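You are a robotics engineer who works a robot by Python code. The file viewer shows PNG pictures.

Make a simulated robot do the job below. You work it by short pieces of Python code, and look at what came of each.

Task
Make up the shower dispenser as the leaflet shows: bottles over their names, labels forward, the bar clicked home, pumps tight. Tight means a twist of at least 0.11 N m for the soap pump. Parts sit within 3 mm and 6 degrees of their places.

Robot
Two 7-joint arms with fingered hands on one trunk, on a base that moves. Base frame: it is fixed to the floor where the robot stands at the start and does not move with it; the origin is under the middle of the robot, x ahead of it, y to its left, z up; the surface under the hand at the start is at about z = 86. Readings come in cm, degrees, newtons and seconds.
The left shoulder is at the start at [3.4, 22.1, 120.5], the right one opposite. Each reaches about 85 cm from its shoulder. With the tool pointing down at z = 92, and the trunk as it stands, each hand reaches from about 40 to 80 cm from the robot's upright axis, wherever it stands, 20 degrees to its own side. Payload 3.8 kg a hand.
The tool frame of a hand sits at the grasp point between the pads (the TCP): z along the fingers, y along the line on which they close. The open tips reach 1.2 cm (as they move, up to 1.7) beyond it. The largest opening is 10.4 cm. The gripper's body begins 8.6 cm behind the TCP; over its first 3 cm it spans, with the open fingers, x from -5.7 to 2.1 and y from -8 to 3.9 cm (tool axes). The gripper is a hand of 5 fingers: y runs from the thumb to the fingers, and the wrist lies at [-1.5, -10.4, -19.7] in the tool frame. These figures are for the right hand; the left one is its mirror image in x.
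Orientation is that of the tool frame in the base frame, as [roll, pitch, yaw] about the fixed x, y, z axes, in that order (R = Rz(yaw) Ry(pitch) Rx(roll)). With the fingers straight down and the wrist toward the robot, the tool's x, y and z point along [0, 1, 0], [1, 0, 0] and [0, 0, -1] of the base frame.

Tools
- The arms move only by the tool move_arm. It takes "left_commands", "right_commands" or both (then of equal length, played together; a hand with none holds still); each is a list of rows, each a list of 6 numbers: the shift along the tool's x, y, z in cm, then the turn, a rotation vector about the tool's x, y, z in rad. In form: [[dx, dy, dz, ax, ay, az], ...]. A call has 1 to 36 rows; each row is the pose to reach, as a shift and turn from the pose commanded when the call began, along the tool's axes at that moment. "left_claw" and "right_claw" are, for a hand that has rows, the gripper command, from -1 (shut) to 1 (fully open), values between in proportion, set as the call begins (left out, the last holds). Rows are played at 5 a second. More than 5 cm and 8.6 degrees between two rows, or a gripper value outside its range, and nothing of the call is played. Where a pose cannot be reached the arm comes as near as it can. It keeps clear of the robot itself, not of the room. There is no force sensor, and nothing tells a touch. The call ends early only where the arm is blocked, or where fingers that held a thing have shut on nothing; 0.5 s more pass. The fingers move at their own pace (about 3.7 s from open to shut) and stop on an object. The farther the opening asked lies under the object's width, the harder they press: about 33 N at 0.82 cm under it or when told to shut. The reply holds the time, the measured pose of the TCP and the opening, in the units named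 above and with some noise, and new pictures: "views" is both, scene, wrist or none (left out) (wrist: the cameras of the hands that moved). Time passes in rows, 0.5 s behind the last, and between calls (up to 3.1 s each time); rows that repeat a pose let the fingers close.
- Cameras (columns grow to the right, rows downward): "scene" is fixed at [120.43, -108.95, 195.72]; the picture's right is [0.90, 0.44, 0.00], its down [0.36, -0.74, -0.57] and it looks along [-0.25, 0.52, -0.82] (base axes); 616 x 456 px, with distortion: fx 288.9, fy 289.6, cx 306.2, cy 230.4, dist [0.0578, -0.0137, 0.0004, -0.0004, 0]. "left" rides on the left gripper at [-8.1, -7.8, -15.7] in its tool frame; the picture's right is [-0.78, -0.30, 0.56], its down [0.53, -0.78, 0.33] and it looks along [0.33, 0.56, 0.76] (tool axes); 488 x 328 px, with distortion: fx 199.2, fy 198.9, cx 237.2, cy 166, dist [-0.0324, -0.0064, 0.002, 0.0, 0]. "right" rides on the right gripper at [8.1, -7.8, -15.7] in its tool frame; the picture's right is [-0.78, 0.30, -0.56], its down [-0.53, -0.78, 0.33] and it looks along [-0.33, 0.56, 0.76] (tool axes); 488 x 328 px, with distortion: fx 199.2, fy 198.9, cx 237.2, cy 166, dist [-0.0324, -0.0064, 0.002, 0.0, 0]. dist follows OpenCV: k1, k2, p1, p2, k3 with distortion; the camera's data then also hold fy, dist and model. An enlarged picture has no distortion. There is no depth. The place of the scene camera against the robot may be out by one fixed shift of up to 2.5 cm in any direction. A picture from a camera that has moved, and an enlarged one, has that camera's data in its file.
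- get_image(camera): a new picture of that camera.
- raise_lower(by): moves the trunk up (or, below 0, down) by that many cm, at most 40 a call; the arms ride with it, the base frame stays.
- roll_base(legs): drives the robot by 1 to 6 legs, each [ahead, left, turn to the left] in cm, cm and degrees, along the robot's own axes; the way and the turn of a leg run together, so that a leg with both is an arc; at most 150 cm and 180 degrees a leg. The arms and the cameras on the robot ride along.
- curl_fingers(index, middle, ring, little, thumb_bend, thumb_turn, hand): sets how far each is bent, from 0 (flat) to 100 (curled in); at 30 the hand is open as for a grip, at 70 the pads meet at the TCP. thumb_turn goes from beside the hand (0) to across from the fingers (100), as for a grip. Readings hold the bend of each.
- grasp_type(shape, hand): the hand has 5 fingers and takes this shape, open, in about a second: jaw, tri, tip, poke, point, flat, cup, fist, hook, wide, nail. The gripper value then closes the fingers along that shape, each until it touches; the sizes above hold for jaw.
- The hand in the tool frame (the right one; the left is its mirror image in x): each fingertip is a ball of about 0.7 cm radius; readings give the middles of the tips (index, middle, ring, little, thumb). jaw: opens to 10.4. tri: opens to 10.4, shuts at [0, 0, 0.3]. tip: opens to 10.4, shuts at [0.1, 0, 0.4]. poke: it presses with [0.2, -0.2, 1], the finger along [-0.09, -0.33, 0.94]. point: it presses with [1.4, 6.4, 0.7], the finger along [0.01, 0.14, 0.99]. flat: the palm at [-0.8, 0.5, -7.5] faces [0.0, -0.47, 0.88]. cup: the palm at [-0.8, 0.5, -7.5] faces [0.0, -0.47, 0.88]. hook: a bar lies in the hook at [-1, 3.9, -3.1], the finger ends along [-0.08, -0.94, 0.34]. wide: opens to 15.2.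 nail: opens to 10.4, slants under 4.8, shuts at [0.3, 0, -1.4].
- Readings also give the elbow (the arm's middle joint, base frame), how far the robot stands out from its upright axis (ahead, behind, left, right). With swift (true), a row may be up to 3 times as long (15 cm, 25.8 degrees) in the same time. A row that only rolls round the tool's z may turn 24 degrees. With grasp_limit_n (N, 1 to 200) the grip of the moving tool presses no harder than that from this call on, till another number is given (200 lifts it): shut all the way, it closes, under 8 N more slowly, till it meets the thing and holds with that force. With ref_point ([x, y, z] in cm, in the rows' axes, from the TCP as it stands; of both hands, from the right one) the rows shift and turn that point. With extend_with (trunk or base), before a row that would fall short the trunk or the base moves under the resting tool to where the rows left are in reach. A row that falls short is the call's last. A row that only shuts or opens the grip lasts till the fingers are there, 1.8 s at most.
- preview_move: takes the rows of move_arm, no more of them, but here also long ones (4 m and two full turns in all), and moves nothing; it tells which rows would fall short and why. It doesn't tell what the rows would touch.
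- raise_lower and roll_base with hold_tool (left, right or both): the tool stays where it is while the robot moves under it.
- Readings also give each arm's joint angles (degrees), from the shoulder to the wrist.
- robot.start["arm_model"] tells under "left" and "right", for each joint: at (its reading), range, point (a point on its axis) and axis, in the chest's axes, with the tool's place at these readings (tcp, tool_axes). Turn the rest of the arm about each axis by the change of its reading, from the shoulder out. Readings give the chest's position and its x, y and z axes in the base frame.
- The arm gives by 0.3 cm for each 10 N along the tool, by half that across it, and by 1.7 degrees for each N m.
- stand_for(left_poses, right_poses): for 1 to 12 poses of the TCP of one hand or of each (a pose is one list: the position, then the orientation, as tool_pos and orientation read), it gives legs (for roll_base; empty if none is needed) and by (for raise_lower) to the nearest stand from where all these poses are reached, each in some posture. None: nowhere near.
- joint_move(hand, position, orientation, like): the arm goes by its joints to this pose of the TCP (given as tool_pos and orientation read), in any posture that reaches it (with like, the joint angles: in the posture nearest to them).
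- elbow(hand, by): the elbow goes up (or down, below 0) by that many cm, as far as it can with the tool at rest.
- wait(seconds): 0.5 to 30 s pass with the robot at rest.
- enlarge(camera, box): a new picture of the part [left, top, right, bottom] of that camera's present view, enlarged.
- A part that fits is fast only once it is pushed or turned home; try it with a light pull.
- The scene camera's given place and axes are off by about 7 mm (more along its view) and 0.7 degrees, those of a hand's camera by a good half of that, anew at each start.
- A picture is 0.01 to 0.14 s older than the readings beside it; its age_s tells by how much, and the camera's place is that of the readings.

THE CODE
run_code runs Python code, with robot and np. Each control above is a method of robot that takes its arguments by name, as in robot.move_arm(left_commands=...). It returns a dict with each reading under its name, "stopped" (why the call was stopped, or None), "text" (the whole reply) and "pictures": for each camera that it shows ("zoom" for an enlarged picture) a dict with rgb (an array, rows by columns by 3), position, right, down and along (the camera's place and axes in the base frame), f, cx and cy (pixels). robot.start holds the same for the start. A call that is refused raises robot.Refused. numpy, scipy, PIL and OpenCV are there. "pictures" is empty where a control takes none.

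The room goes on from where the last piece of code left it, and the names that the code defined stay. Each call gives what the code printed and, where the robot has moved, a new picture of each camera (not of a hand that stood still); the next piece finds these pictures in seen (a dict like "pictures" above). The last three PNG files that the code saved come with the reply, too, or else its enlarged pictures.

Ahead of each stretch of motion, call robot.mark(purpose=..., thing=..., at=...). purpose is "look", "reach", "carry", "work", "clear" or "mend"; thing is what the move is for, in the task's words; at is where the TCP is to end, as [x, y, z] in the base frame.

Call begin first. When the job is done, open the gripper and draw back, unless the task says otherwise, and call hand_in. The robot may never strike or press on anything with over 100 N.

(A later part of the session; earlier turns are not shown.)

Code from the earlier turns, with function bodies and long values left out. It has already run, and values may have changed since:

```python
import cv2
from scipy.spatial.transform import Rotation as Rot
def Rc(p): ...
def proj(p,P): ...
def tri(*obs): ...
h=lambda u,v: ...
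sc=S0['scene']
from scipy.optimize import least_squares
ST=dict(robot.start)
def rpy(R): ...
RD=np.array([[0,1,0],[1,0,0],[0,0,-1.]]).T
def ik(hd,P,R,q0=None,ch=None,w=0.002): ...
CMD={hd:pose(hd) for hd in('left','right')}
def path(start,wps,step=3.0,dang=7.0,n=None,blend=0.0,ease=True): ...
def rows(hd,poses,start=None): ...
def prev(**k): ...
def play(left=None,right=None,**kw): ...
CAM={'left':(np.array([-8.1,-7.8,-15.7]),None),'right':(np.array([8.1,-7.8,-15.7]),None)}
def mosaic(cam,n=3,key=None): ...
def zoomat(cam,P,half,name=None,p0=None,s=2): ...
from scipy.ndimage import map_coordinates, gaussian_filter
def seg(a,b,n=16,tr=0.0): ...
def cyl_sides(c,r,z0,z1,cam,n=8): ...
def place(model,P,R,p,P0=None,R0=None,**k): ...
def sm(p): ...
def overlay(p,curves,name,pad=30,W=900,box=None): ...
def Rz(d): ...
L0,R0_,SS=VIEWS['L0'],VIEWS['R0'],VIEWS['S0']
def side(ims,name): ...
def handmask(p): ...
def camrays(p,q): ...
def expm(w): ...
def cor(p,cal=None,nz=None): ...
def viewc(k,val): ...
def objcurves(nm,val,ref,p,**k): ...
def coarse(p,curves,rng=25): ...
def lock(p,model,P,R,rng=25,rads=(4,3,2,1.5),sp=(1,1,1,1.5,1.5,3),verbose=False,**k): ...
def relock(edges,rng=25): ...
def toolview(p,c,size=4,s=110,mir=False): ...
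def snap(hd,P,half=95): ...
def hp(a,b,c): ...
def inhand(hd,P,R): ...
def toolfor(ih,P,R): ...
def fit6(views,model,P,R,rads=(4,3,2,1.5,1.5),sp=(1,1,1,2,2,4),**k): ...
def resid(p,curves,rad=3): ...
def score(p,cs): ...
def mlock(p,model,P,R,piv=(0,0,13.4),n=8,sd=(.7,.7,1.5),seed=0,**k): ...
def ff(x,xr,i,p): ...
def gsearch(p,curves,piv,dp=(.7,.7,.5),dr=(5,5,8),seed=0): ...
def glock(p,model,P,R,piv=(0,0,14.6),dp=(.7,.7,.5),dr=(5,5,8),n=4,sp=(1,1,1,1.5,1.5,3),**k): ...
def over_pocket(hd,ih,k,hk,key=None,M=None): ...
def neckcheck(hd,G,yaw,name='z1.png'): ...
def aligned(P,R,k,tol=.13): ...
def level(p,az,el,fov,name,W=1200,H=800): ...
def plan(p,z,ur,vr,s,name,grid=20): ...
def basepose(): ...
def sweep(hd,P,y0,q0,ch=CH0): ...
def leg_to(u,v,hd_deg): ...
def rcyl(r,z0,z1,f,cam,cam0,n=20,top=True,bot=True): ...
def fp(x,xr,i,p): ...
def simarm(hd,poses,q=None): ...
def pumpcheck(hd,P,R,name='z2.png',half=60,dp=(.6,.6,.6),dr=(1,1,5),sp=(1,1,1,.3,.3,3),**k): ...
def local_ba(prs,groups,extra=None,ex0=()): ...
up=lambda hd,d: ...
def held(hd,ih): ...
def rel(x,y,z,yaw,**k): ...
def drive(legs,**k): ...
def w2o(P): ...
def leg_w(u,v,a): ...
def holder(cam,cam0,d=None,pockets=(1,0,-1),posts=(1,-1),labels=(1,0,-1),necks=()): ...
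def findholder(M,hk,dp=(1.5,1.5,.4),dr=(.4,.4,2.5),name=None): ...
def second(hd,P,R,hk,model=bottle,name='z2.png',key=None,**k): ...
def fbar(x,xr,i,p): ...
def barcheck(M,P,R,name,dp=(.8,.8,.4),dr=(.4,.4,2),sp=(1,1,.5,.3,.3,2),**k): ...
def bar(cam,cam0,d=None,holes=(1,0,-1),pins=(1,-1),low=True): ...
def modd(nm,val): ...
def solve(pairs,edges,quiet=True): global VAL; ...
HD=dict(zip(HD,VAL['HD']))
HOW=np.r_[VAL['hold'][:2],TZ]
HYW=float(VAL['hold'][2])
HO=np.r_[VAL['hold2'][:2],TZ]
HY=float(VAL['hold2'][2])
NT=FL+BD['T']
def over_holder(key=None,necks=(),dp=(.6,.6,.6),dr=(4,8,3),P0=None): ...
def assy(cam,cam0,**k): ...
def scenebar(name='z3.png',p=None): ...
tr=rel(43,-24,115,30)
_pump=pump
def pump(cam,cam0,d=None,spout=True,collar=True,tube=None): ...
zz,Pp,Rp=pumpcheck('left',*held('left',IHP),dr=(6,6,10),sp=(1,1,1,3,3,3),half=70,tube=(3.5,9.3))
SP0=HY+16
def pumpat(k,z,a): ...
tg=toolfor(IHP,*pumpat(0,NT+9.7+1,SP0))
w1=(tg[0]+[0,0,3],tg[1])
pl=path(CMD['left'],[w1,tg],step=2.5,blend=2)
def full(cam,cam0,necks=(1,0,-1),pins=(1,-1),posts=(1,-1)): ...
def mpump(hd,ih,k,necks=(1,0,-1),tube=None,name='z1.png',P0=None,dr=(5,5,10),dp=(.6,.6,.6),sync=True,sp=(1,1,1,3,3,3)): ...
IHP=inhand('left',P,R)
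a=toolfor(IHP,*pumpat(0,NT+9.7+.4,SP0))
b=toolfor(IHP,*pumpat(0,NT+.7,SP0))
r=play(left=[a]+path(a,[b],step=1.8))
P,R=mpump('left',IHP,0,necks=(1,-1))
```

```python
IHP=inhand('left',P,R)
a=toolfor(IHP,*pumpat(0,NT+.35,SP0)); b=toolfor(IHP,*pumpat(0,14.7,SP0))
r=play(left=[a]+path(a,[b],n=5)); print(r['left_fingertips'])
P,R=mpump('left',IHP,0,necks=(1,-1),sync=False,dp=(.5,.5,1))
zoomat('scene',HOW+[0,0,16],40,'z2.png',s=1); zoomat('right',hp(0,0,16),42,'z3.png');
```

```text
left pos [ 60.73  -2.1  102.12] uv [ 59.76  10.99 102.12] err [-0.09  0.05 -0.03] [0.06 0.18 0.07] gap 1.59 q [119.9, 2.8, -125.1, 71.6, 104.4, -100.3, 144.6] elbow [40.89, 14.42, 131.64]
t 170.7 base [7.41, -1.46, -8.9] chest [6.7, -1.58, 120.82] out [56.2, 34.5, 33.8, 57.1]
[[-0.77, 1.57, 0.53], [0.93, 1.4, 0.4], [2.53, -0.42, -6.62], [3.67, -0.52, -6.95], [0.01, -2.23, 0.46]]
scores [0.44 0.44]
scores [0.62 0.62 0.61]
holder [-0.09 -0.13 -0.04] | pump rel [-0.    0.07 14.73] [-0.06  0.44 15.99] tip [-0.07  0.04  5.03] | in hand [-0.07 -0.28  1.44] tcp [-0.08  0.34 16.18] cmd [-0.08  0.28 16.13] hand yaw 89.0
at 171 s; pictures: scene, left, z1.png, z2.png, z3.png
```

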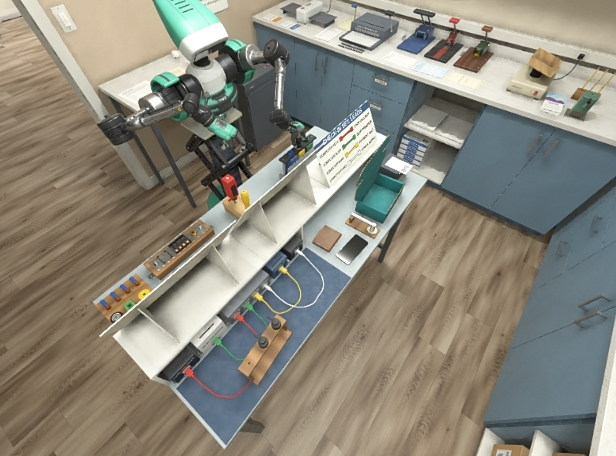

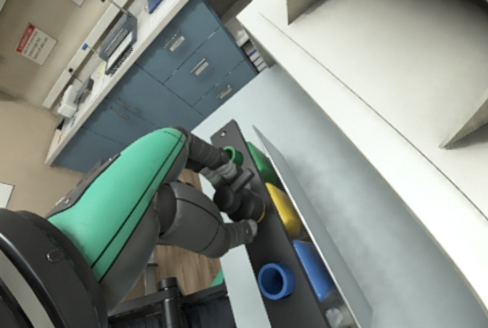

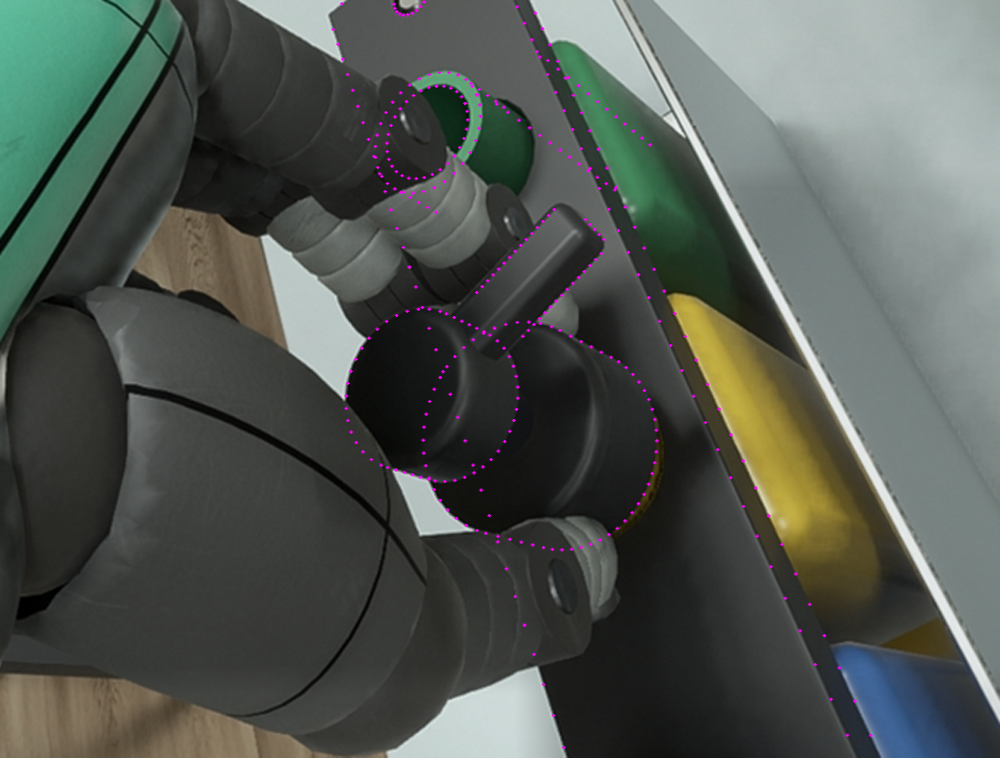

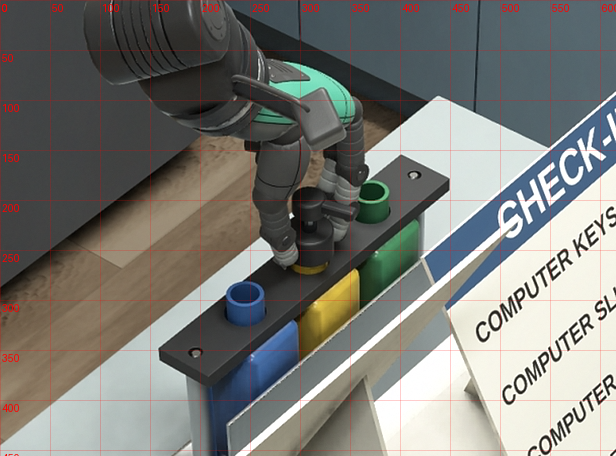

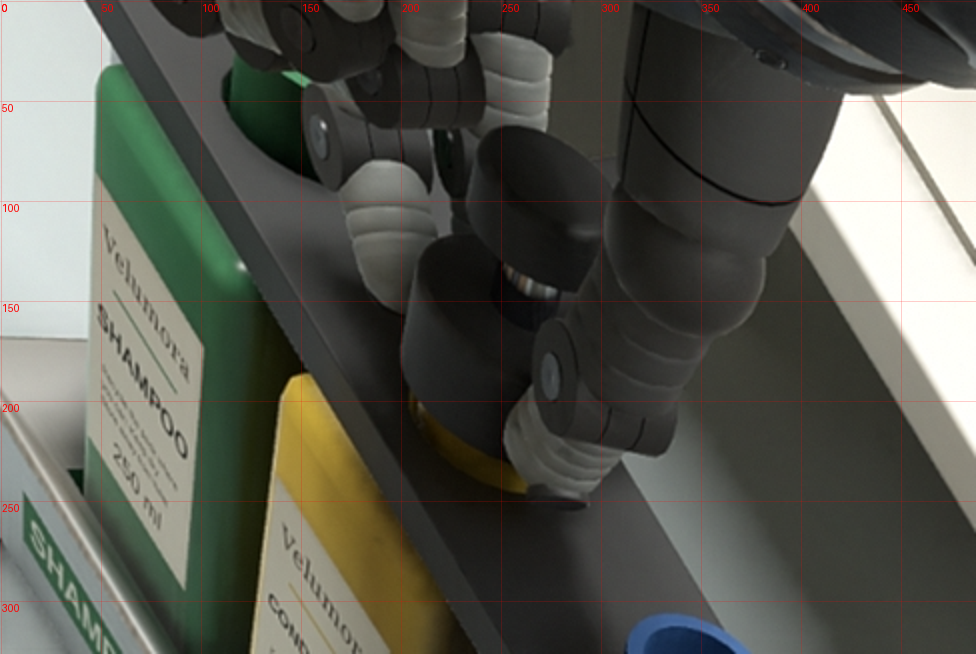

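```python
def scenepump(k,z,a,name='z2.png',da=12):
    p=zoomat('scene',HOW+[0,0,16],40); q=cor(p); o=HOW+Rz(HYW)@[0,k*HD['pitch'],0]
    P,R=glock(q,pump,o+[0,0,z],Rz(HYW+a),piv=(0,0,0),dp=(.05,.05,.5),dr=(.5,.5,da),sp=(.03,.03,1,.5,.5,5),n=2)
    print('scene: pump',Rz(HYW).T@(P-o),rpy(Rz(HYW).T@R)); overlay(q,place(pump,P,R,q),name,W=700,pad=70); return rpy(Rz(HYW).T@R)[2]
scenepump(0,14.7,16)
r=play(left=path(CMD['left'],[(CMD['left'][0]+Rz(HY)@[0,-.03,-.4],CMD['left'][1])],n=2)); print(r['left_fingertips'])
P,R=mpump('left',IHP,0,necks=(1,-1),sync=False,dp=(.5,.5,1)); scenepump(0,14.5,16);
```

```text
scores [0.66 0.65]
scene: pump [ 0.06  0.08 14.91] [-0.39  0.72 15.58]
left pos [ 60.64  -2.09 102.02] uv [ 59.67  10.98 102.02] err [-0.18  0.09  0.27] [ 0.2  -0.15  0.28] gap 1.63 q [119.7, 2.7, -125.1, 71.5, 104.2, -100.2, 144.7] elbow [40.65, 14.53, 131.49]
t 171.5 base [7.41, -1.46, -8.9] chest [6.64, -1.58, 120.82] out [56.2, 34.5, 33.8, 57.1]
[[-0.96, 1.49, 0.53], [0.93, 1.4, 0.4], [2.53, -0.42, -6.62], [3.67, -0.52, -6.95], [0.01, -2.23, 0.46]]
scores [0.46 0.44]
scores [0.63 0.63 0.62]
holder [-0.38 -0.02  0.03] | pump rel [-0.    0.03 14.68] [-0.5  -1.62 15.84] tip [0.29 0.02 4.99] | in hand [-0.07 -0.29  1.38] tcp [-0.12  0.3  16.07] cmd [-0.08  0.25 15.73] hand yaw 89.0
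scores [0.62 0.62]
scene: pump [ 0.07  0.05 14.78] [-0.44  0.42 28.43]
at 171 s; pictures: scene, z1.png, z2.png
```

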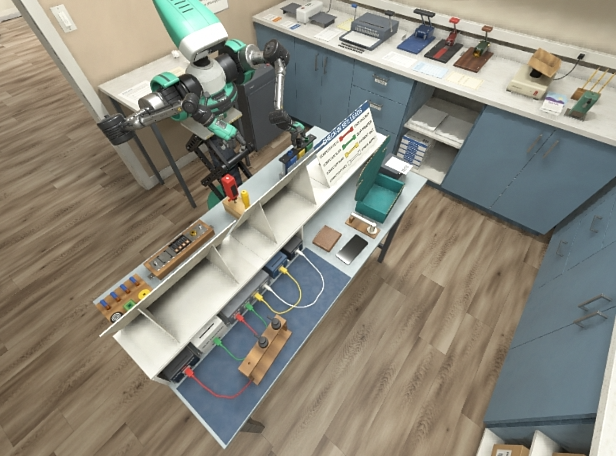

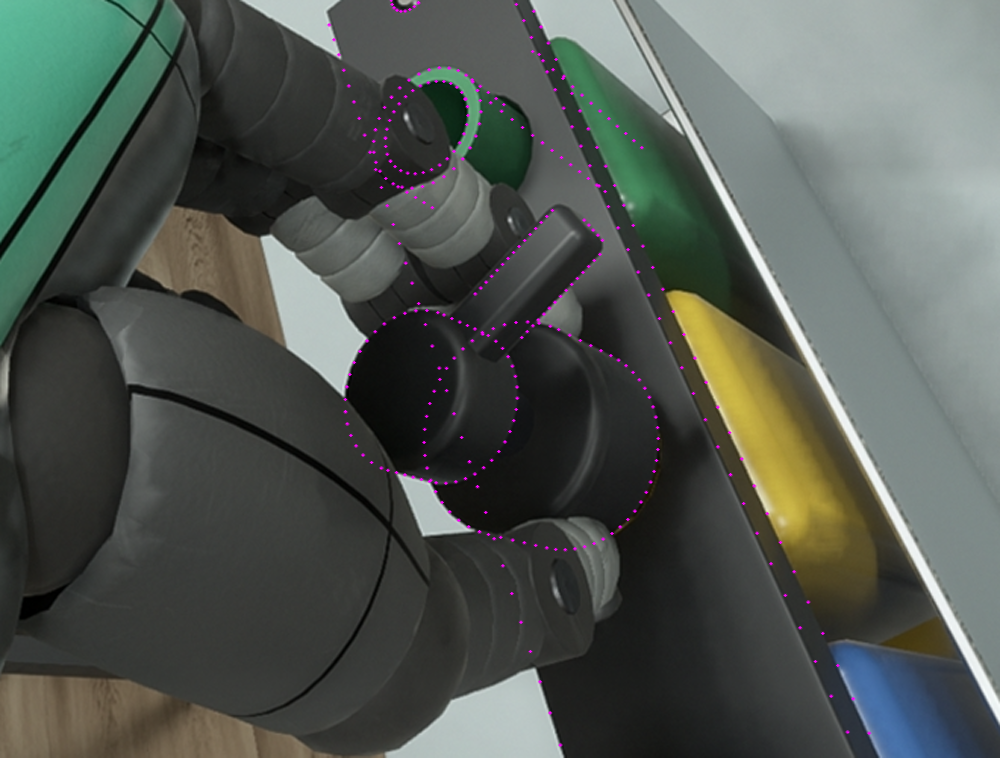

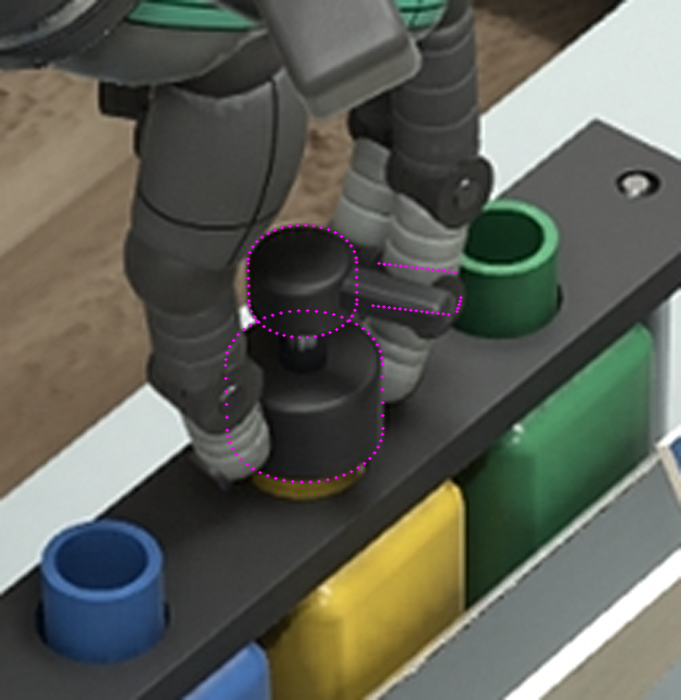

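```python
def turn(hd,k,deg,dz=0,per=12,**kw):
    C=hp(0,k*HD['pitch'],0); T,RT=CMD[hd]; n=max(2,int(np.ceil(abs(deg)/per*1.2))); t=np.arange(1,n+1)/n
    if n>3: a=0.17; vm=1/(1-a); t=np.where(t<a,vm*t*t/(2*a),np.where(t>1-a,1-vm*(1-t)**2/(2*a),vm*(t-a/2)))
    r=play(**{hd:[(C+Rz(deg*s)@(T-C)+[0,0,dz*s],Rz(deg*s)@RT) for s in t]},**kw); print(r[hd+'_fingertips'][:2],r[hd+'_fingertips'][4]); return r
robot.mark(purpose='work',thing='soap pump',at=hp(0,0,15.7).tolist())
r=turn('left',0,-100,0,grasp_limit_n=10)
P,R=mpump('left',IHP,0,necks=(1,-1),sync=False,dp=(.5,.5,1),dr=(2,2,25)); scenepump(0,14.6,rpy(Rz(HY).T@R)[2]);
```

```text
left pos [ 61.04  -2.4  102.02] uv [ 60.13  10.76 102.02] err [-0.08  0.05  0.27] [ 0.17 -0.09 -0.13] gap 1.6 q [124.1, 36.4, -121.9, 108.0, 72.3, -50.8, 68.6] elbow [38.5, 31.59, 131.37]
t 174.0 base [7.41, -1.46, -8.9] chest [6.7, -1.58, 120.79] out [58.8, 34.5, 44.9, 57.1]
[[-1.02, 1.47, 0.55], [0.79, 1.39, 0.39]] [-0.04, -2.28, 0.4]
scores [0.57 0.57]
scores [0.54 0.54 0.54]
holder [ 0.01 -0.14  0.02] | pump rel [ 0.   -0.05 14.57] [ -0.    -0.25 -84.58] tip [ 0.01 -0.09  4.87] | in hand [-0.18 -0.29  1.38] tcp [ 0.31  0.07 15.95] cmd [ 0.26  0.04 15.73] hand yaw -11.0
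scores [0.51 0.5 ]
scene: pump [ 0.01 -0.02 14.7 ] [  0.43  -0.65 -84.85]
at 174 s; pictures: scene, left, z1.png, z2.png
```

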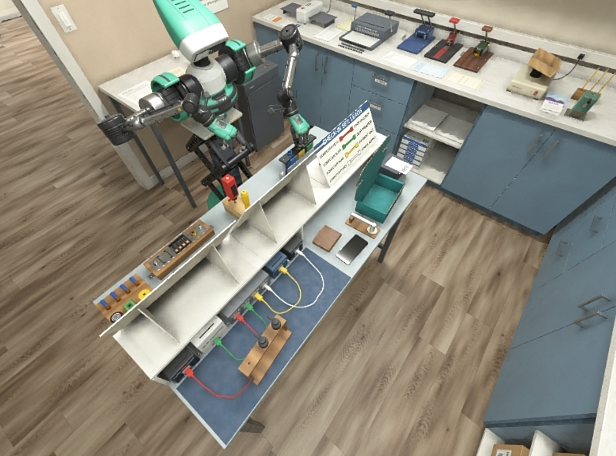

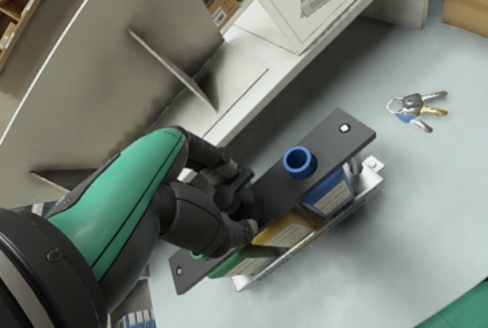

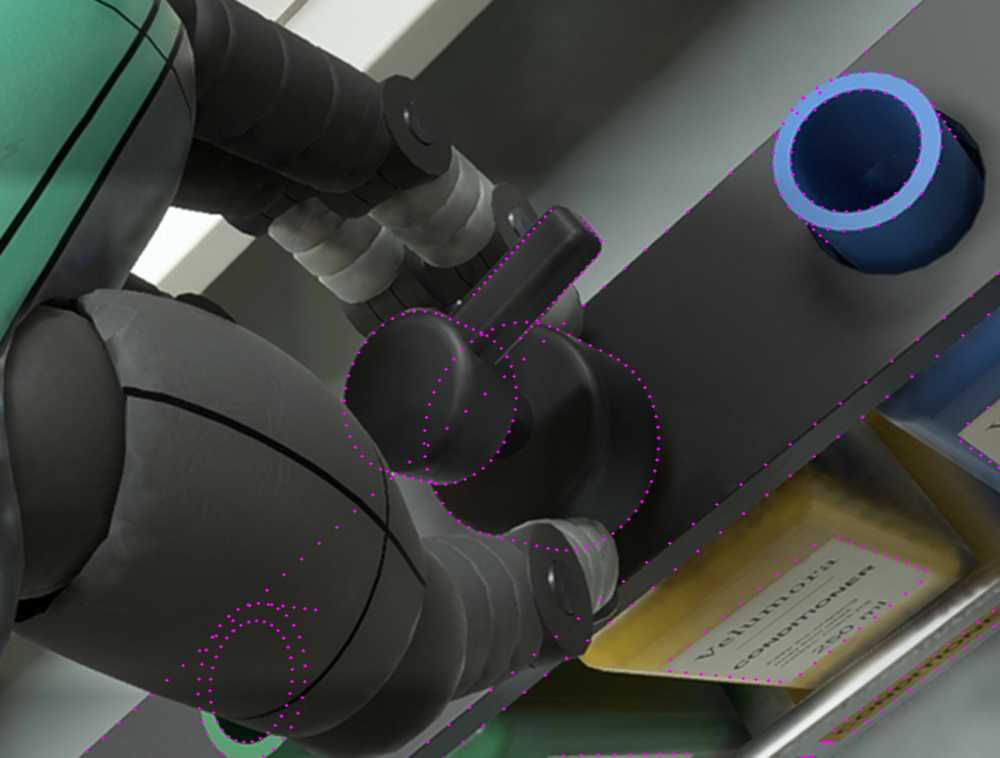

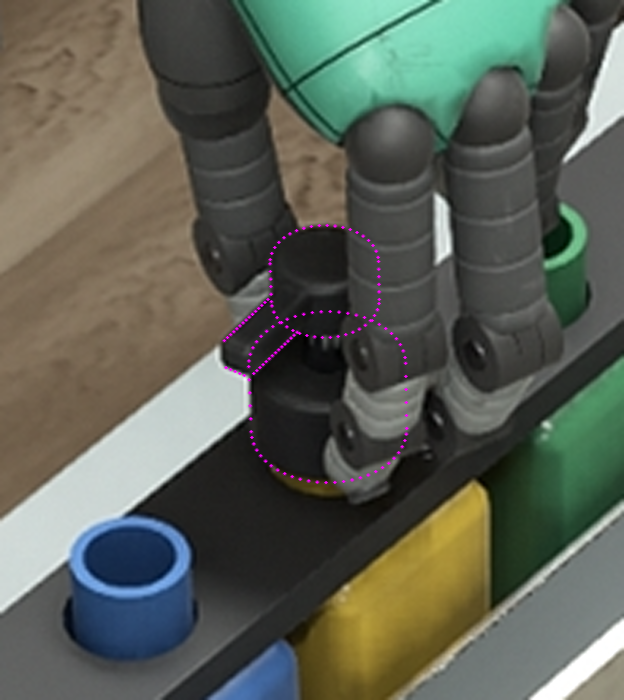

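```python
X=tri((cor(L0),(1000,158)),(cor(sc),h(736,201))); print('card top corner',Rz(HYW).T@(X[0]-HOW),X[1])
assert (Rz(HYW).T@(X[0]-HOW))[0]>14
r=turn('left',0,-100,-.08)
P,R=mpump('left',IHP,0,necks=(1,-1),sync=False,dp=(.5,.5,1),dr=(2,2,30)); scenepump(0,14.6,rpy(Rz(HY).T@R)[2]);
```

```text
card top corner [18.41 29.9  31.36] [0.19, 0.19]
left pos [ 60.79  -2.83 102.07] uv [ 59.98  10.29 102.07] err [-0.01 -0.13  0.4 ] [-0.46  0.06 -0.12] gap 1.67 q [98.0, 28.7, -94.0, 65.4, 130.8, -80.4, -78.9] elbow [42.52, 27.02, 122.12]
t 176.3 base [7.41, -1.46, -8.9] chest [6.68, -1.6, 120.83] out [64.2, 34.5, 40.4, 57.1]
[[-1.02, 1.47, 0.55], [0.79, 1.39, 0.39]] [-0.04, -2.28, 0.4]
scores [0.47 0.47]
scores [0.55 0.55 0.54]
holder [ 0.03 -0.1   0.12] | pump rel [-0.05  0.13 14.5 ] [ -1.79  -1.02 175.61] tip [-0.2   0.45  4.81] | in hand [-0.27 -0.4   1.31] tcp [ 0.08 -0.32 15.81] cmd [-0.01 -0.26 15.65] hand yaw -111.0
scores [0.38 0.38]
scene: pump [-0.06 -0.14 14.38] [ -0.6    0.31 161.76]
at 176 s; pictures: scene, left, z1.png, z2.png
```

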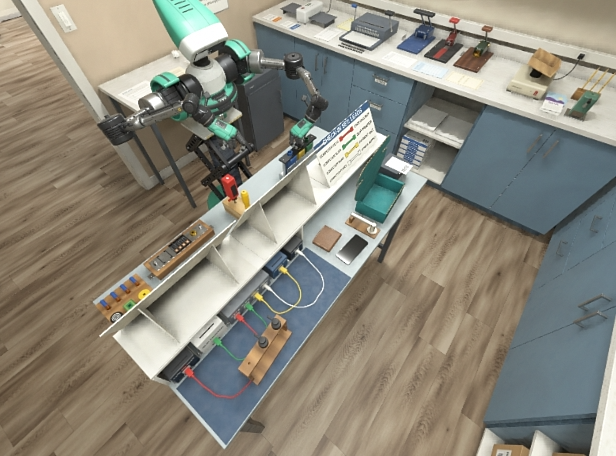

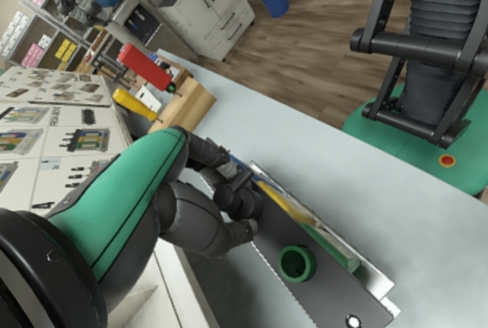

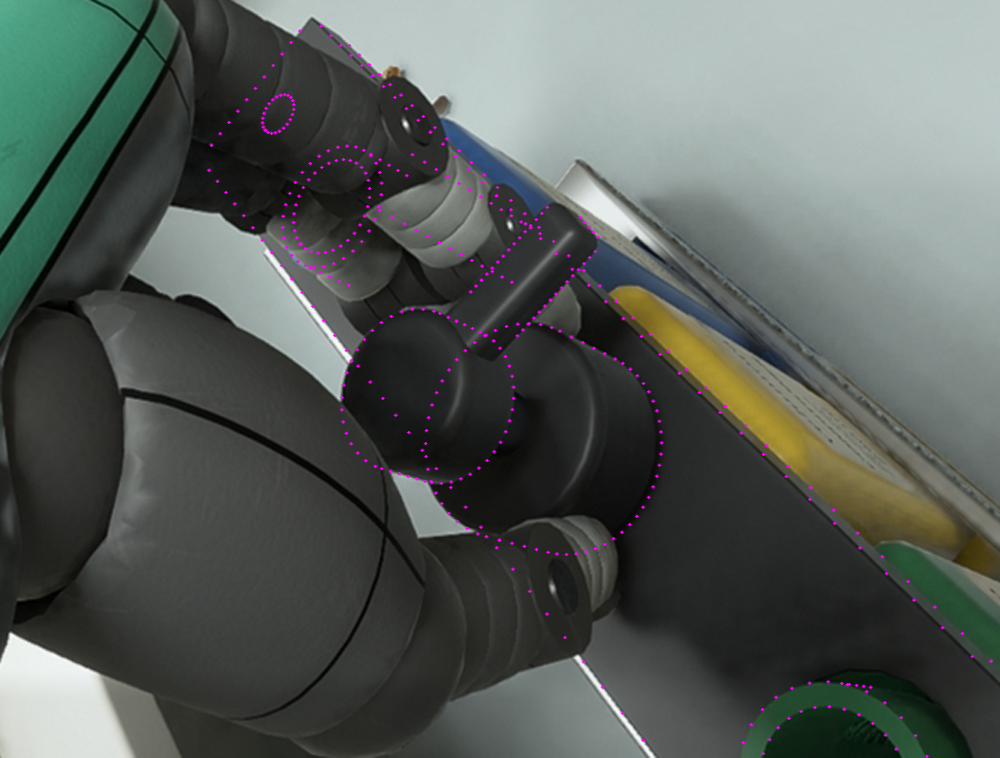

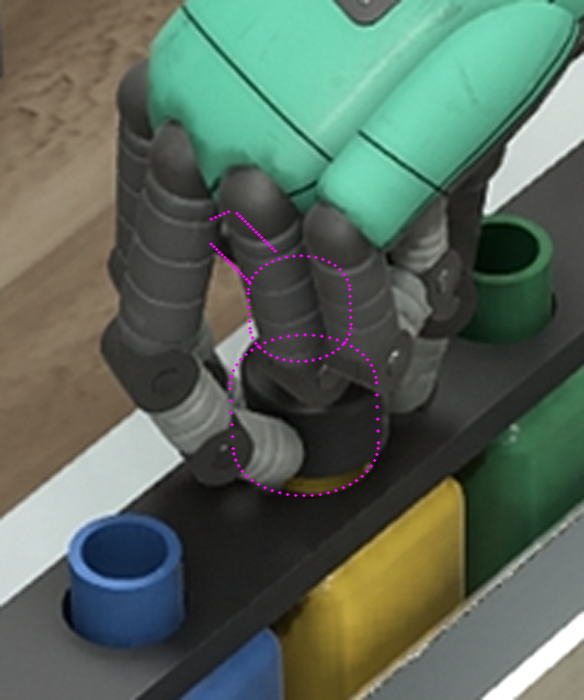

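```python
def relrot(A,B,k):
    """small rigid motion of the hand between two mosaics, from tracked room features"""
    ga,gb=[cv2.GaussianBlur(cv2.cvtColor(m['rgb'],cv2.COLOR_RGB2GRAY),(0,0),1) for m in(A,B)]
    M=(1-cv2.dilate(handmask(A)|handmask(B),np.ones((61,61),np.uint8)))*255
    p=cv2.goodFeaturesToTrack(ga,1500,.003,10,mask=M); q,st,er=cv2.calcOpticalFlowPyrLK(ga,gb,p,None,winSize=(25,25),maxLevel=3,criteria=(3,50,.001)); p2,st2,_=cv2.calcOpticalFlowPyrLK(gb,ga,q,None,winSize=(25,25),maxLevel=3,criteria=(3,50,.001))
    ok=(st[:,0]>0)&(np.linalg.norm(p2-p,axis=2)[:,0]<.1); p=p[ok,0];q=q[ok,0]
    c=cor(A); Rm=Rc(c); a=camrays(A,p)@Rm; b=camrays(A,q)@Rm; o=Rz(HY).T@(c['position']-HO); d=a@Rz(HY)
    dep=np.full(len(a),250.); sg=np.full(len(a),.004)
    def plane(z,x0,x1,y0,y1,s):
        t=(z-o[2])/np.minimum(d[:,2],-1e-3); X=o+d*t[:,None]; m=(X[:,0]>x0)&(X[:,0]<x1)&(X[:,1]>y0)&(X[:,1]<y1); dep[m]=t[m]; sg[m]=s
    plane(-86,-150,150,-250,120,.002); plane(0,-16,58,-106,35,.005); plane(13.2,11.5,30,-106,35,.004); plane(14.3,-2.3,2.3,-12.6,12.6,.002)
    def f(x):
        bb=b@expm(x[3:]).T; tt=x[:3]-a*(a@x[:3])[:,None]; e=bb-(a-tt/dep[:,None]); e-=a*(e*a).sum(1)[:,None]
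        n=np.linalg.norm(tt,axis=1)+1e-9; u=tt/n[:,None]; v=np.cross(a,u); s0=.15/800
        return np.r_[(e*u).sum(1)/np.sqrt(s0**2+(np.linalg.norm(t0_-a*(a@t0_)[:,None],axis=1)*sg)**2),(e*v).sum(1)/s0]
    x=np.array([.01,.01,.01,0,0,0])
    for _ in range(3): t0_=x[:3].copy(); s=least_squares(f,x,loss='soft_l1'); x=s.x
    lever=hp(0,k*HD['pitch'],16)-c['position']; dt=x[:3]+expm(x[3:])@lever-lever
    print('n',len(a),'med',np.median(abs(s.fun)).round(2),'shift',Rz(HY).T@dt,'rot deg',(Rz(HY).T@x[3:]).round(3).tolist(),'twist Nm ~',round(-x[5]/1.7,3)); return x
A=mosaic('left',4)
r=play(left=[CMD['left']],left_claw=0.1)
B=mosaic('left',4); relrot(A,B,0)
P,R=mpump('left',IHP,0,necks=(1,),sync=True,dp=(.3,.3,.5),dr=(1,1,15),sp=(1,1,1,.5,.5,3),P0=(P,R))
def sidepump(hd,k,z,a,name='z3.png',da=15,necks=(1,-1)):
    p=zoomat(hd,hp(0,0,14),75); q=cor(p); Ph,Rh=glock(q,full,HO,Rz(HY),piv=(0,0,14),dp=(.6,.6,.5),dr=(.3,.3,.4),sp=(.3,.3,.3,.2,.2,.2),n=2,necks=necks)
    p=zoomat(hd,hp(0,k*6.4,16),41); q=cor(p); o=Ph+Rh@[0,k*HD['pitch'],0]
    P,R=glock(q,pump,o+Rh@[0,0,z],Rh@Rz(a),piv=(0,0,0),dp=(.1,.1,.5),dr=(.5,.5,da),sp=(.05,.05,1,.5,.5,5),n=2)
    print('side: pump',Rh.T@(P-o),rpy(Rh.T@R)); overlay(q,place(pump,P,R,q),name,W=700,pad=70)
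sidepump('right',0,14.5,176)
```

```text
left pos [ 60.82  -2.74 101.76] uv [ 59.99  10.38 101.76] err [ 0.02 -0.04  0.09] [-0.23  0.04 -0.02] gap 5.97 q [98.0, 28.7, -94.1, 65.4, 130.6, -80.4, -78.8] elbow [42.52, 27.02, 122.12]
t 178.0 base [7.41, -1.46, -8.9] chest [6.7, -1.58, 120.83] out [64.2, 34.5, 40.4, 57.1]
n 1032 med 0.72 shift [-0.03  0.08 -0.15] rot deg [0.295, 0.104, -0.018] twist Nm ~ 0.011
scores [0.5  0.48]
scores [0.49 0.47 0.47]
holder [ 0.09 -0.15  0.12] | pump rel [-0.04  0.07 14.5 ] [  -2.57   -0.38 -173.08] tip [-0.16  0.5   4.81] | in hand [-0.19 -0.27  1.14] tcp [ 0.06 -0.24 15.64] cmd [-0.01 -0.26 15.65] hand yaw -111.0
scores [0.55 0.54]
scores [0.46 0.46]
side: pump [-0.05 -0.01 14.64] [ -0.15  -0.05 174.74]
at 178 s; pictures: scene, left, z1.png, z3.png
```

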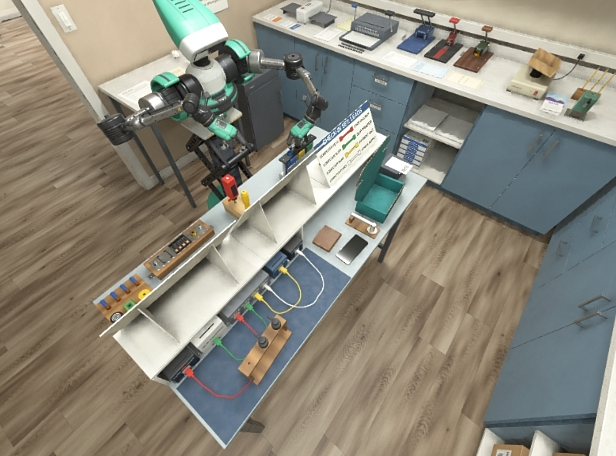

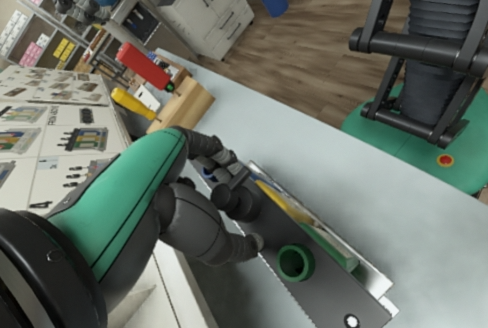

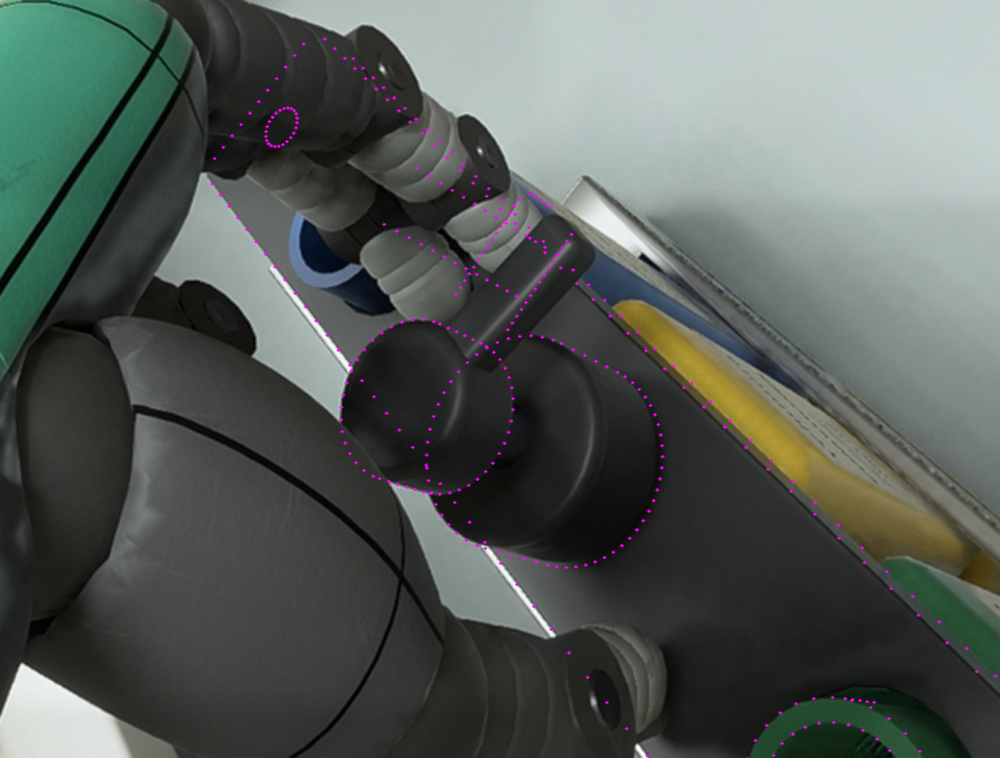

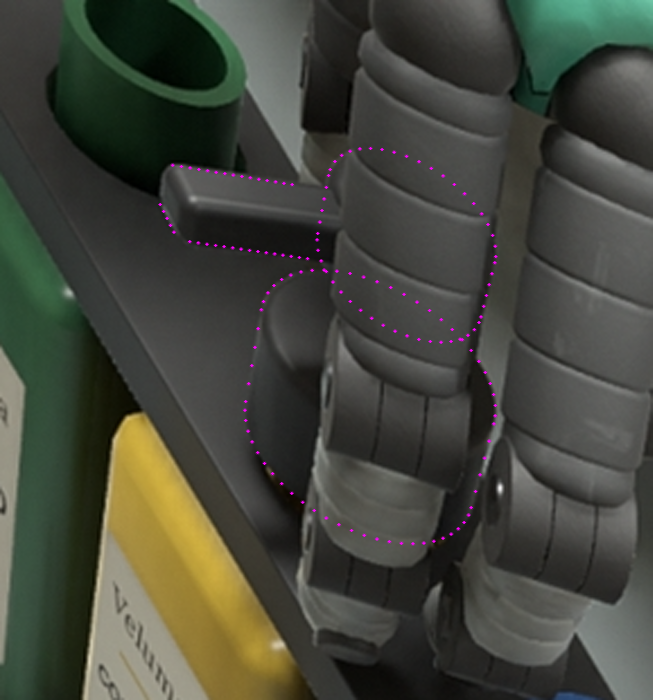

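```python
def hyaw(hd): return (rpy(CMD[hd][1])[2]-90-HY+180)%360-180
def rewind(hd,k,y1,zp,claw=-0.1,per=13,off=-.2):
    y0=hyaw(hd); C=hp(0,k*HD['pitch'],0); T,RT=CMD[hd]; z0=T[2]-HO[2]; z1=zp+3.8+.38; zt=zp+4.4+1.25+.6
    n=int(np.ceil(abs(y1-y0)/per*1.25))+2; t=np.arange(1,n+1)/n; s=t*t*(3-2*t); out=[]
    o0=Rz(-(HY+y0))@(T-C); o0[2]=0; o1=np.array([-off,0,0]); w=Rot.from_matrix(Rz(-(HY+y0))@RT@RD.T).as_rotvec()
    ss=lambda x:(lambda x:x*x*(3-2*x))(np.clip(x,0,1))
    for a,b in zip(t,s):
        y=y0+(y1-y0)*b; z=z0+(zt-z0)*ss(a/.3)+(z1-zt)*ss((a-.72)/.28)
        out.append((C+Rz(HY+y)@(o0+(o1-o0)*b)+[0,0,z],Rz(HY+y)@Rot.from_rotvec(w*(1-b)).as_matrix()@RD))
    return out
pl=rewind('left',0,82,14.5); print(len(pl)); print(np.array([[ (rpy(R)[2]-90-HY+180)%360-180,P[2]-HO[2]] for P,R in pl]).T); prev(left=pl);
```

```text
21
[[-109.73 -106.08 -100.31  -92.66  -83.39  -72.74  -60.96  -48.31  -35.04  -21.39   -7.61    6.04   19.31   31.96   43.74   54.39   63.66   71.31   77.08   80.73   82.  ]
 [  15.98   16.86   18.01   19.2    20.19   20.72   20.75   20.75   20.75   20.75   20.75   20.75   20.75   20.75   20.75   20.62   20.25   19.75   19.24   18.84   18.68]]
left hand would fall short: row 18, 19, 20, 21 (row 18: joint 5, 6 at its end (1 is at the shoulder); short by 0.2 cm and 126.0 degrees; another posture of the arm reaches the last pose; with extend_with the robot looks for a place from which the rows are in reach)
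left fingertips at the last pose, as now bent (base frame): [[62.7, 1.0, 104.4], [61.1, 1.5, 104.4], [58.2, -2.1, 110.4], [57.1, -1.8, 111.0], [59.7, -5.7, 104.4]]
at 178 s; pictures: scene
```

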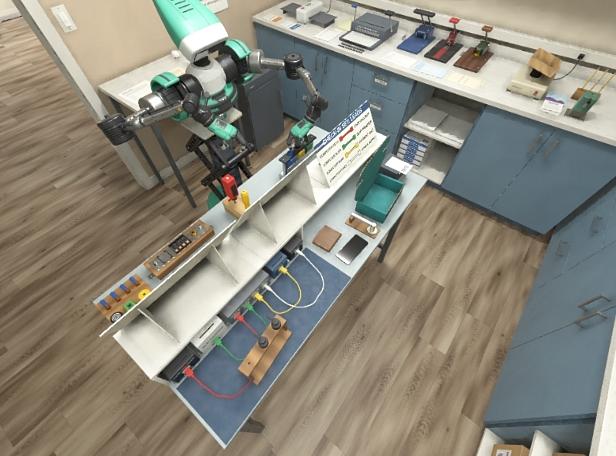

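```python
for y1,per in((82,7),(82,9),(70,13),(62,13)):
    pl=rewind('left',0,y1,14.5,per=per); print(y1,per,len(pl)); print(robot.preview_move(left_commands=rows('left',pl[:36]))['text'].split('\n')[0])
q=np.array(ST['left_joint angles'])
for P_,R_ in rewind('left',0,82,14.5): q,e=ik('left',P_,R_,q,w=.005); print(q.round(),round(e,2))
```

```text
82 7 37
left hand would fall short: row 32, 33, 34, 35, 36 (row 32: joint 6 at its end (1 is at the shoulder); short by 0.2 cm and 125.0 degrees; another posture of the arm reaches the last pose; with extend_with the robot looks for a place from which the rows are in reach)
82 9 29
left hand would fall short: row 25, 26, 27, 28, 29 (row 25: joint 5, 6 at its end (1 is at the shoulder); short by 0.2 cm and 125.0 degrees; another posture of the arm reaches the last pose; with extend_with the robot looks for a place from which the rows are in reach)
70 13 20
left hand would fall short: row 20 (row 20: joint 5, 6 at its end (1 is at the shoulder); short by 0.2 cm and 125.0 degrees; another posture of the arm reaches the last pose; with extend_with the robot looks for a place from which the rows are in reach)
62 13 19
every row is in reach
[ 98.  29. -94.  66. 130. -80. -77.] 0.0
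[ 99.  31. -94.  68. 130. -78. -73.] 0.0
[101.  33. -95.  72. 130. -74. -67.] 0.0
[103.  36. -96.  76. 128. -70. -58.] 0.0
[106.  39. -97.  82. 125. -64. -47.] 0.0
[ 109.   41. -100.   87.  121.  -58.  -34.] 0.0
[ 113.   43. -104.   93.  114.  -52.  -17.] 0.0
[ 117.   44. -108.   99.  104.  -48.    3.] 0.0
[ 121.   43. -112.  103.   92.  -48.   26.] 0.0
[ 124.   41. -114.  106.   83.  -52.   48.] 0.0
[ 125.   37. -115.  107.   77.  -59.   67.] 0.0
[ 126.   33. -116.  106.   76.  -67.   82.] 0.0
[ 127.   28. -117.  103.   77.  -74.   94.] 0.0
[ 127.   24. -117.  100.   80.  -81.  105.] 0.0
[ 126.   19. -117.   95.   84.  -87.  113.] 0.0
[ 125.   16. -117.   90.   87.  -92.  121.] 0.0
[ 123.   13. -117.   85.   91.  -97.  127.] 0.0
[ 122.   10. -117.   81.   93. -100.  132.] 0.0
[ 121.    9. -118.   78.   95. -102.  136.] 0.0
[ 120.    8. -118.   76.   96. -103.  138.] 0.0
[ 119.    7. -118.   75.   97. -103.  139.] 0.0
at 178 s; pictures: scene
```

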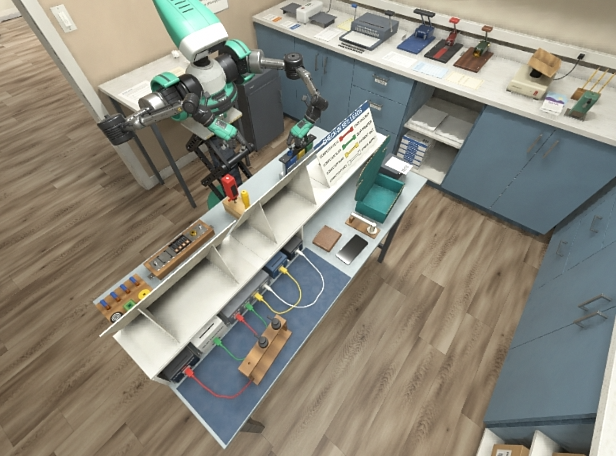

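```python
def rows(hd,poses,start=None):
    P0,R0=start or CMD[hd]; out=[]; w0=np.zeros(3)
    for P,R in poses:
        w=Rot.from_matrix(R0.T@R).as_rotvec(); n=np.linalg.norm(w)
        if n>1: w=min((w,w*(1-2*np.pi/n)),key=lambda v:np.linalg.norm(v-w0))
        w0=w; out.append([float(x) for x in np.r_[R0.T@(P-P0),w]])
    return out
def reach_ok(hd,pl):
    t=robot.preview_move(**{hd+'_commands':rows(hd,pl)})['text'].split('\n')[0]; print(t); return t.startswith('every')
pl=rewind('left',0,85,14.5); assert reach_ok('left',pl)
try: r=play(left=pl)
except robot.Refused as e:
    print(e); pl=rewind('left',0,85,14.5,per=7); r=play(left=pl)
P,R=mpump('left',IHP,0,necks=(1,-1),dp=(.3,.3,.5),dr=(1,1,8),sp=(1,1,1,.5,.5,3),P0=pumpat(0,14.5,HY+175.5)); scenepump(0,14.6,175.5); sidepump('right',0,14.5,176)
```

```text
every row is in reach
row 5 steps farther than a row can; nothing moved
left pos [ 60.81  -2.08 104.8 ] uv [ 59.84  11.03 104.8 ] err [-0.1   0.16  0.1 ] [0.12 0.07 0.17] gap 5.97 q [121.4, 5.0, -121.4, 73.1, 101.6, -102.5, 140.5] elbow [40.35, 15.74, 132.29]
t 186.4 base [7.41, -1.46, -8.9] chest [6.71, -1.59, 120.81] out [55.9, 34.5, 33.8, 57.1]
scores [0.44 0.44]
scores [0.63 0.63 0.63]
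holder [-0.16 -0.03  0.09] | pump rel [-0.04 -0.01 14.54] [  0.06   0.51 175.51] tip [ 0.04 -0.03  4.85] | in hand [ 0.03 -0.27  4.31] tcp [-0.01  0.24 18.85] cmd [ 0.02  0.2  18.68] hand yaw 85.0
scores [0.73 0.72]
scene: pump [-0.01  0.03 14.64] [  0.21   0.28 174.58]
scores [0.57 0.57]
scores [0.64 0.64]
side: pump [ 0.04  0.1  14.5 ] [  0.66  -0.46 175.97]
at 186 s; pictures: scene, left, z1.png, z2.png, z3.png
```

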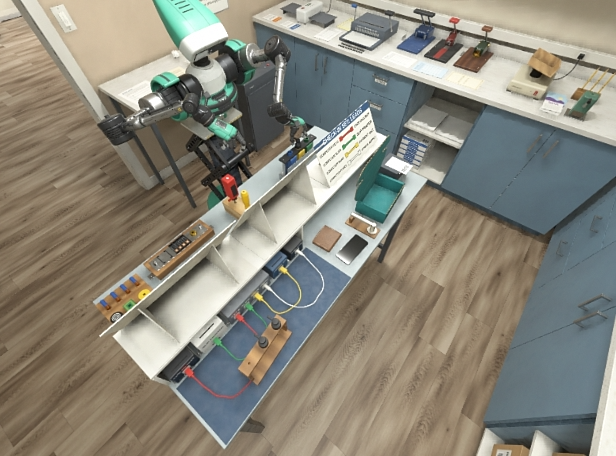

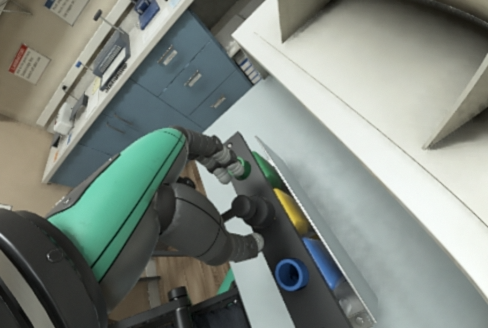

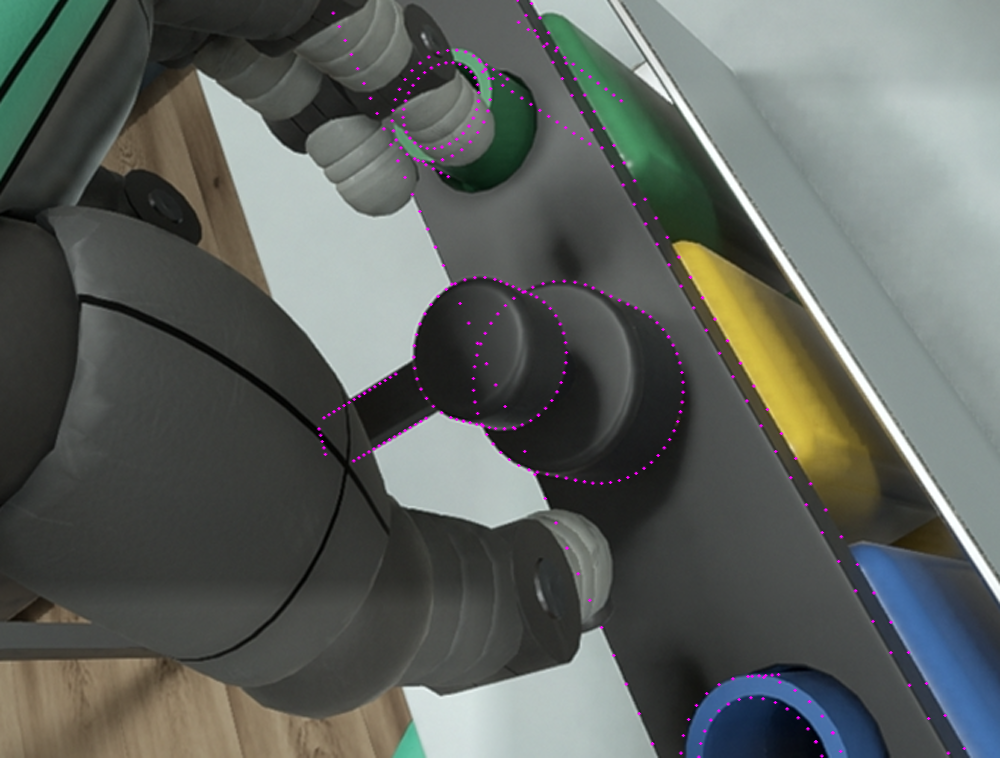

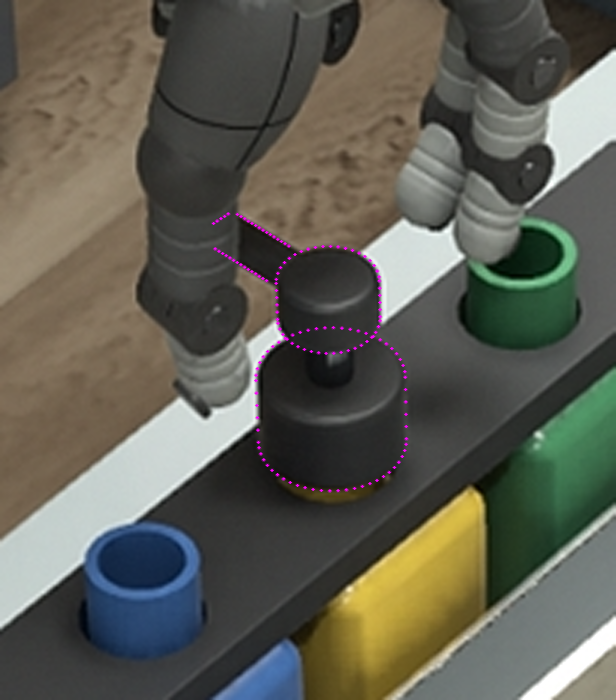

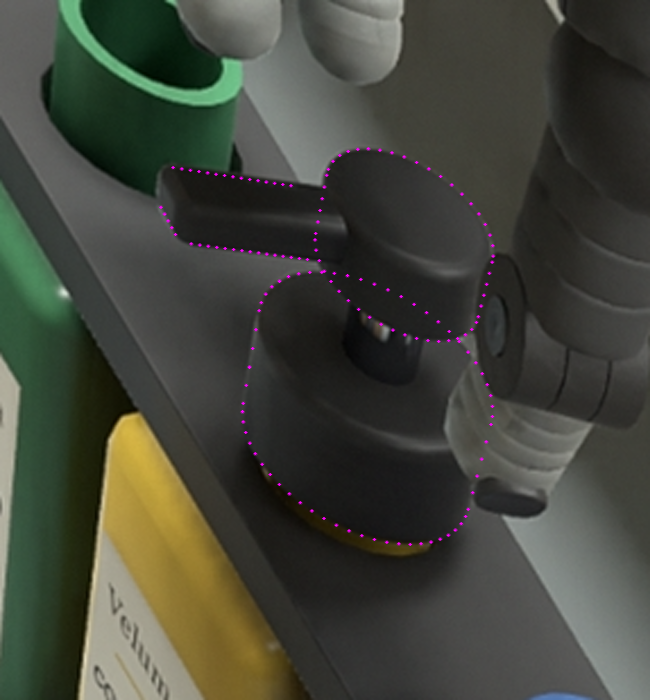

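```python
r=play(left=[up('left',-.3)],left_claw=-1,grasp_limit_n=12); r=play(left=[CMD['left']],left_claw=-1); print(r['left_fingertips'])
def spout_angle(k,z,a,cams=('scene','right','left'),rng=60,name='z1.png',necks=(1,-1)):
    """scan the spout's yaw in all cameras"""
    vs=[];ims=[]; ang=a+np.arange(-rng*.3,rng,.5); tot=0
    for cm in cams:
        if cm=='scene': q=cor(zoomat('scene',HOW+[0,0,16],40)); Ph,Rh=HOW+[0,0,.12],Rz(HYW)
        else:
            q=cor(mosaic(cm,4)); Ph,Rh=glock(q,full,HO,Rz(HY),piv=(0,0,14),dp=(.6,.6,.5),dr=(.3,.3,.6),sp=(.3,.3,.3,.2,.2,.2),n=1,necks=necks)
        o=Ph+Rh@[0,k*HD['pitch'],0]
        P,R=lock(q,pump,o+Rh@[0,0,z],Rh,rng=4,sp=(.08,.08,.3,.3,.3,.01),spout=False); s=[]
        for t in ang:
            cs=place(spoutm,P,R@Rz(t),q); s.append(edgeE(q,cs))
        s=np.array(s); print(cm,'at',Rh.T@(P-o),'best',ang[s.argmax()],s.max().round(2),np.median(s).round(2)); tot=tot+s; vs.append((q,P,R))
    t=ang[tot.argmax()]
    side([overlay(q,place(pump,P,R@Rz(t),q,spout=False)+place(spoutm,P,R@Rz(t),q),None,W=550,pad=50) for q,P,R in vs],name); print('spout',t); return t
def spoutm(cam,cam0):
    c=np.array([0,3.9]); d=cam[1:]-c; n=np.array([-d[1],d[0]])/np.linalg.norm(d); out=[]
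    for s in(1,-1):
        e=c+np.sign(s*n)*[.24,.24]+.12*s*n; out.append(seg([1.4,*e],[3.05,*e],20))
    return out
def edgeE(p,cs):
    im=sm(p); v=[]
    for c in cs:
        q=proj(p,c); t=q[-1]-q[0]; n=np.array([-t[1],t[0]])/np.linalg.norm(t); g=[np.stack([map_coordinates(im[...,ch],(q+s*n).T[::-1],order=1,mode='nearest') for ch in range(3)],1) for s in(1,-1)]
        v.append(np.linalg.norm(g[0]-g[1],axis=1).clip(0,12).mean())
    return np.mean(v)
r=turn('left',0,-45,-.04)
sa=spout_angle(0,14.45,130.5)
```

```text
left pos [ 60.76  -2.09 104.55] uv [ 59.79  11.01 104.55] err [-0.12  0.11 -0.03] [0.12 0.07 0.07] gap 4.71 q [121.0, 5.0, -121.5, 73.1, 101.4, -102.2, 140.7] elbow [40.69, 15.69, 132.02]
t 187.1 base [7.41, -1.46, -8.9] chest [6.71, -1.58, 120.81] out [56.0, 34.5, 33.8, 57.1]
left pos [ 60.74  -2.1  104.58] uv [ 59.77  10.99 104.58] err [-0.14  0.1   0.  ] [0.12 0.07 0.07] gap 1.44 q [121.0, 5.0, -121.5, 73.2, 101.4, -102.2, 140.7] elbow [40.76, 15.36, 132.09]
t 187.9 base [7.41, -1.46, -8.9] chest [6.7, -1.58, 120.81] out [55.9, 34.5, 33.8, 57.1]
[[-0.89, 1.41, 0.45], [0.86, 1.54, 0.4], [2.52, -0.72, -5.4], [3.51, -0.84, -6.19], [-0.06, -1.86, 0.35]]
left pos [ 61.03  -2.28 104.43] uv [ 60.1   10.88 104.43] err [-0.01  0.01 -0.11] [ 0.19 -0.12 -0.13] gap 0.93 q [125.2, 19.6, -119.1, 97.3, 81.6, -83.3, 112.9] elbow [39.95, 23.1, 133.59]
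t 189.4 base [7.41, -1.46, -8.9] chest [6.71, -1.57, 120.81] out [57.4, 34.5, 36.7, 57.1]
[[-0.92, 1.0, 0.47], [0.79, 1.09, 0.36]] [-0.04, -1.81, 0.29]
scene at [-0.03  0.13 14.46] best 136.5 11.1 7.02
scores [0.69]
right at [ 0.04  0.18 14.48] best 134.5 11.15 6.53
scores [0.44]
left at [-0.09  0.12 14.43] best 127.5 7.91 3.22
spout 134.0
at 189 s; pictures: scene, left, z1.png
```

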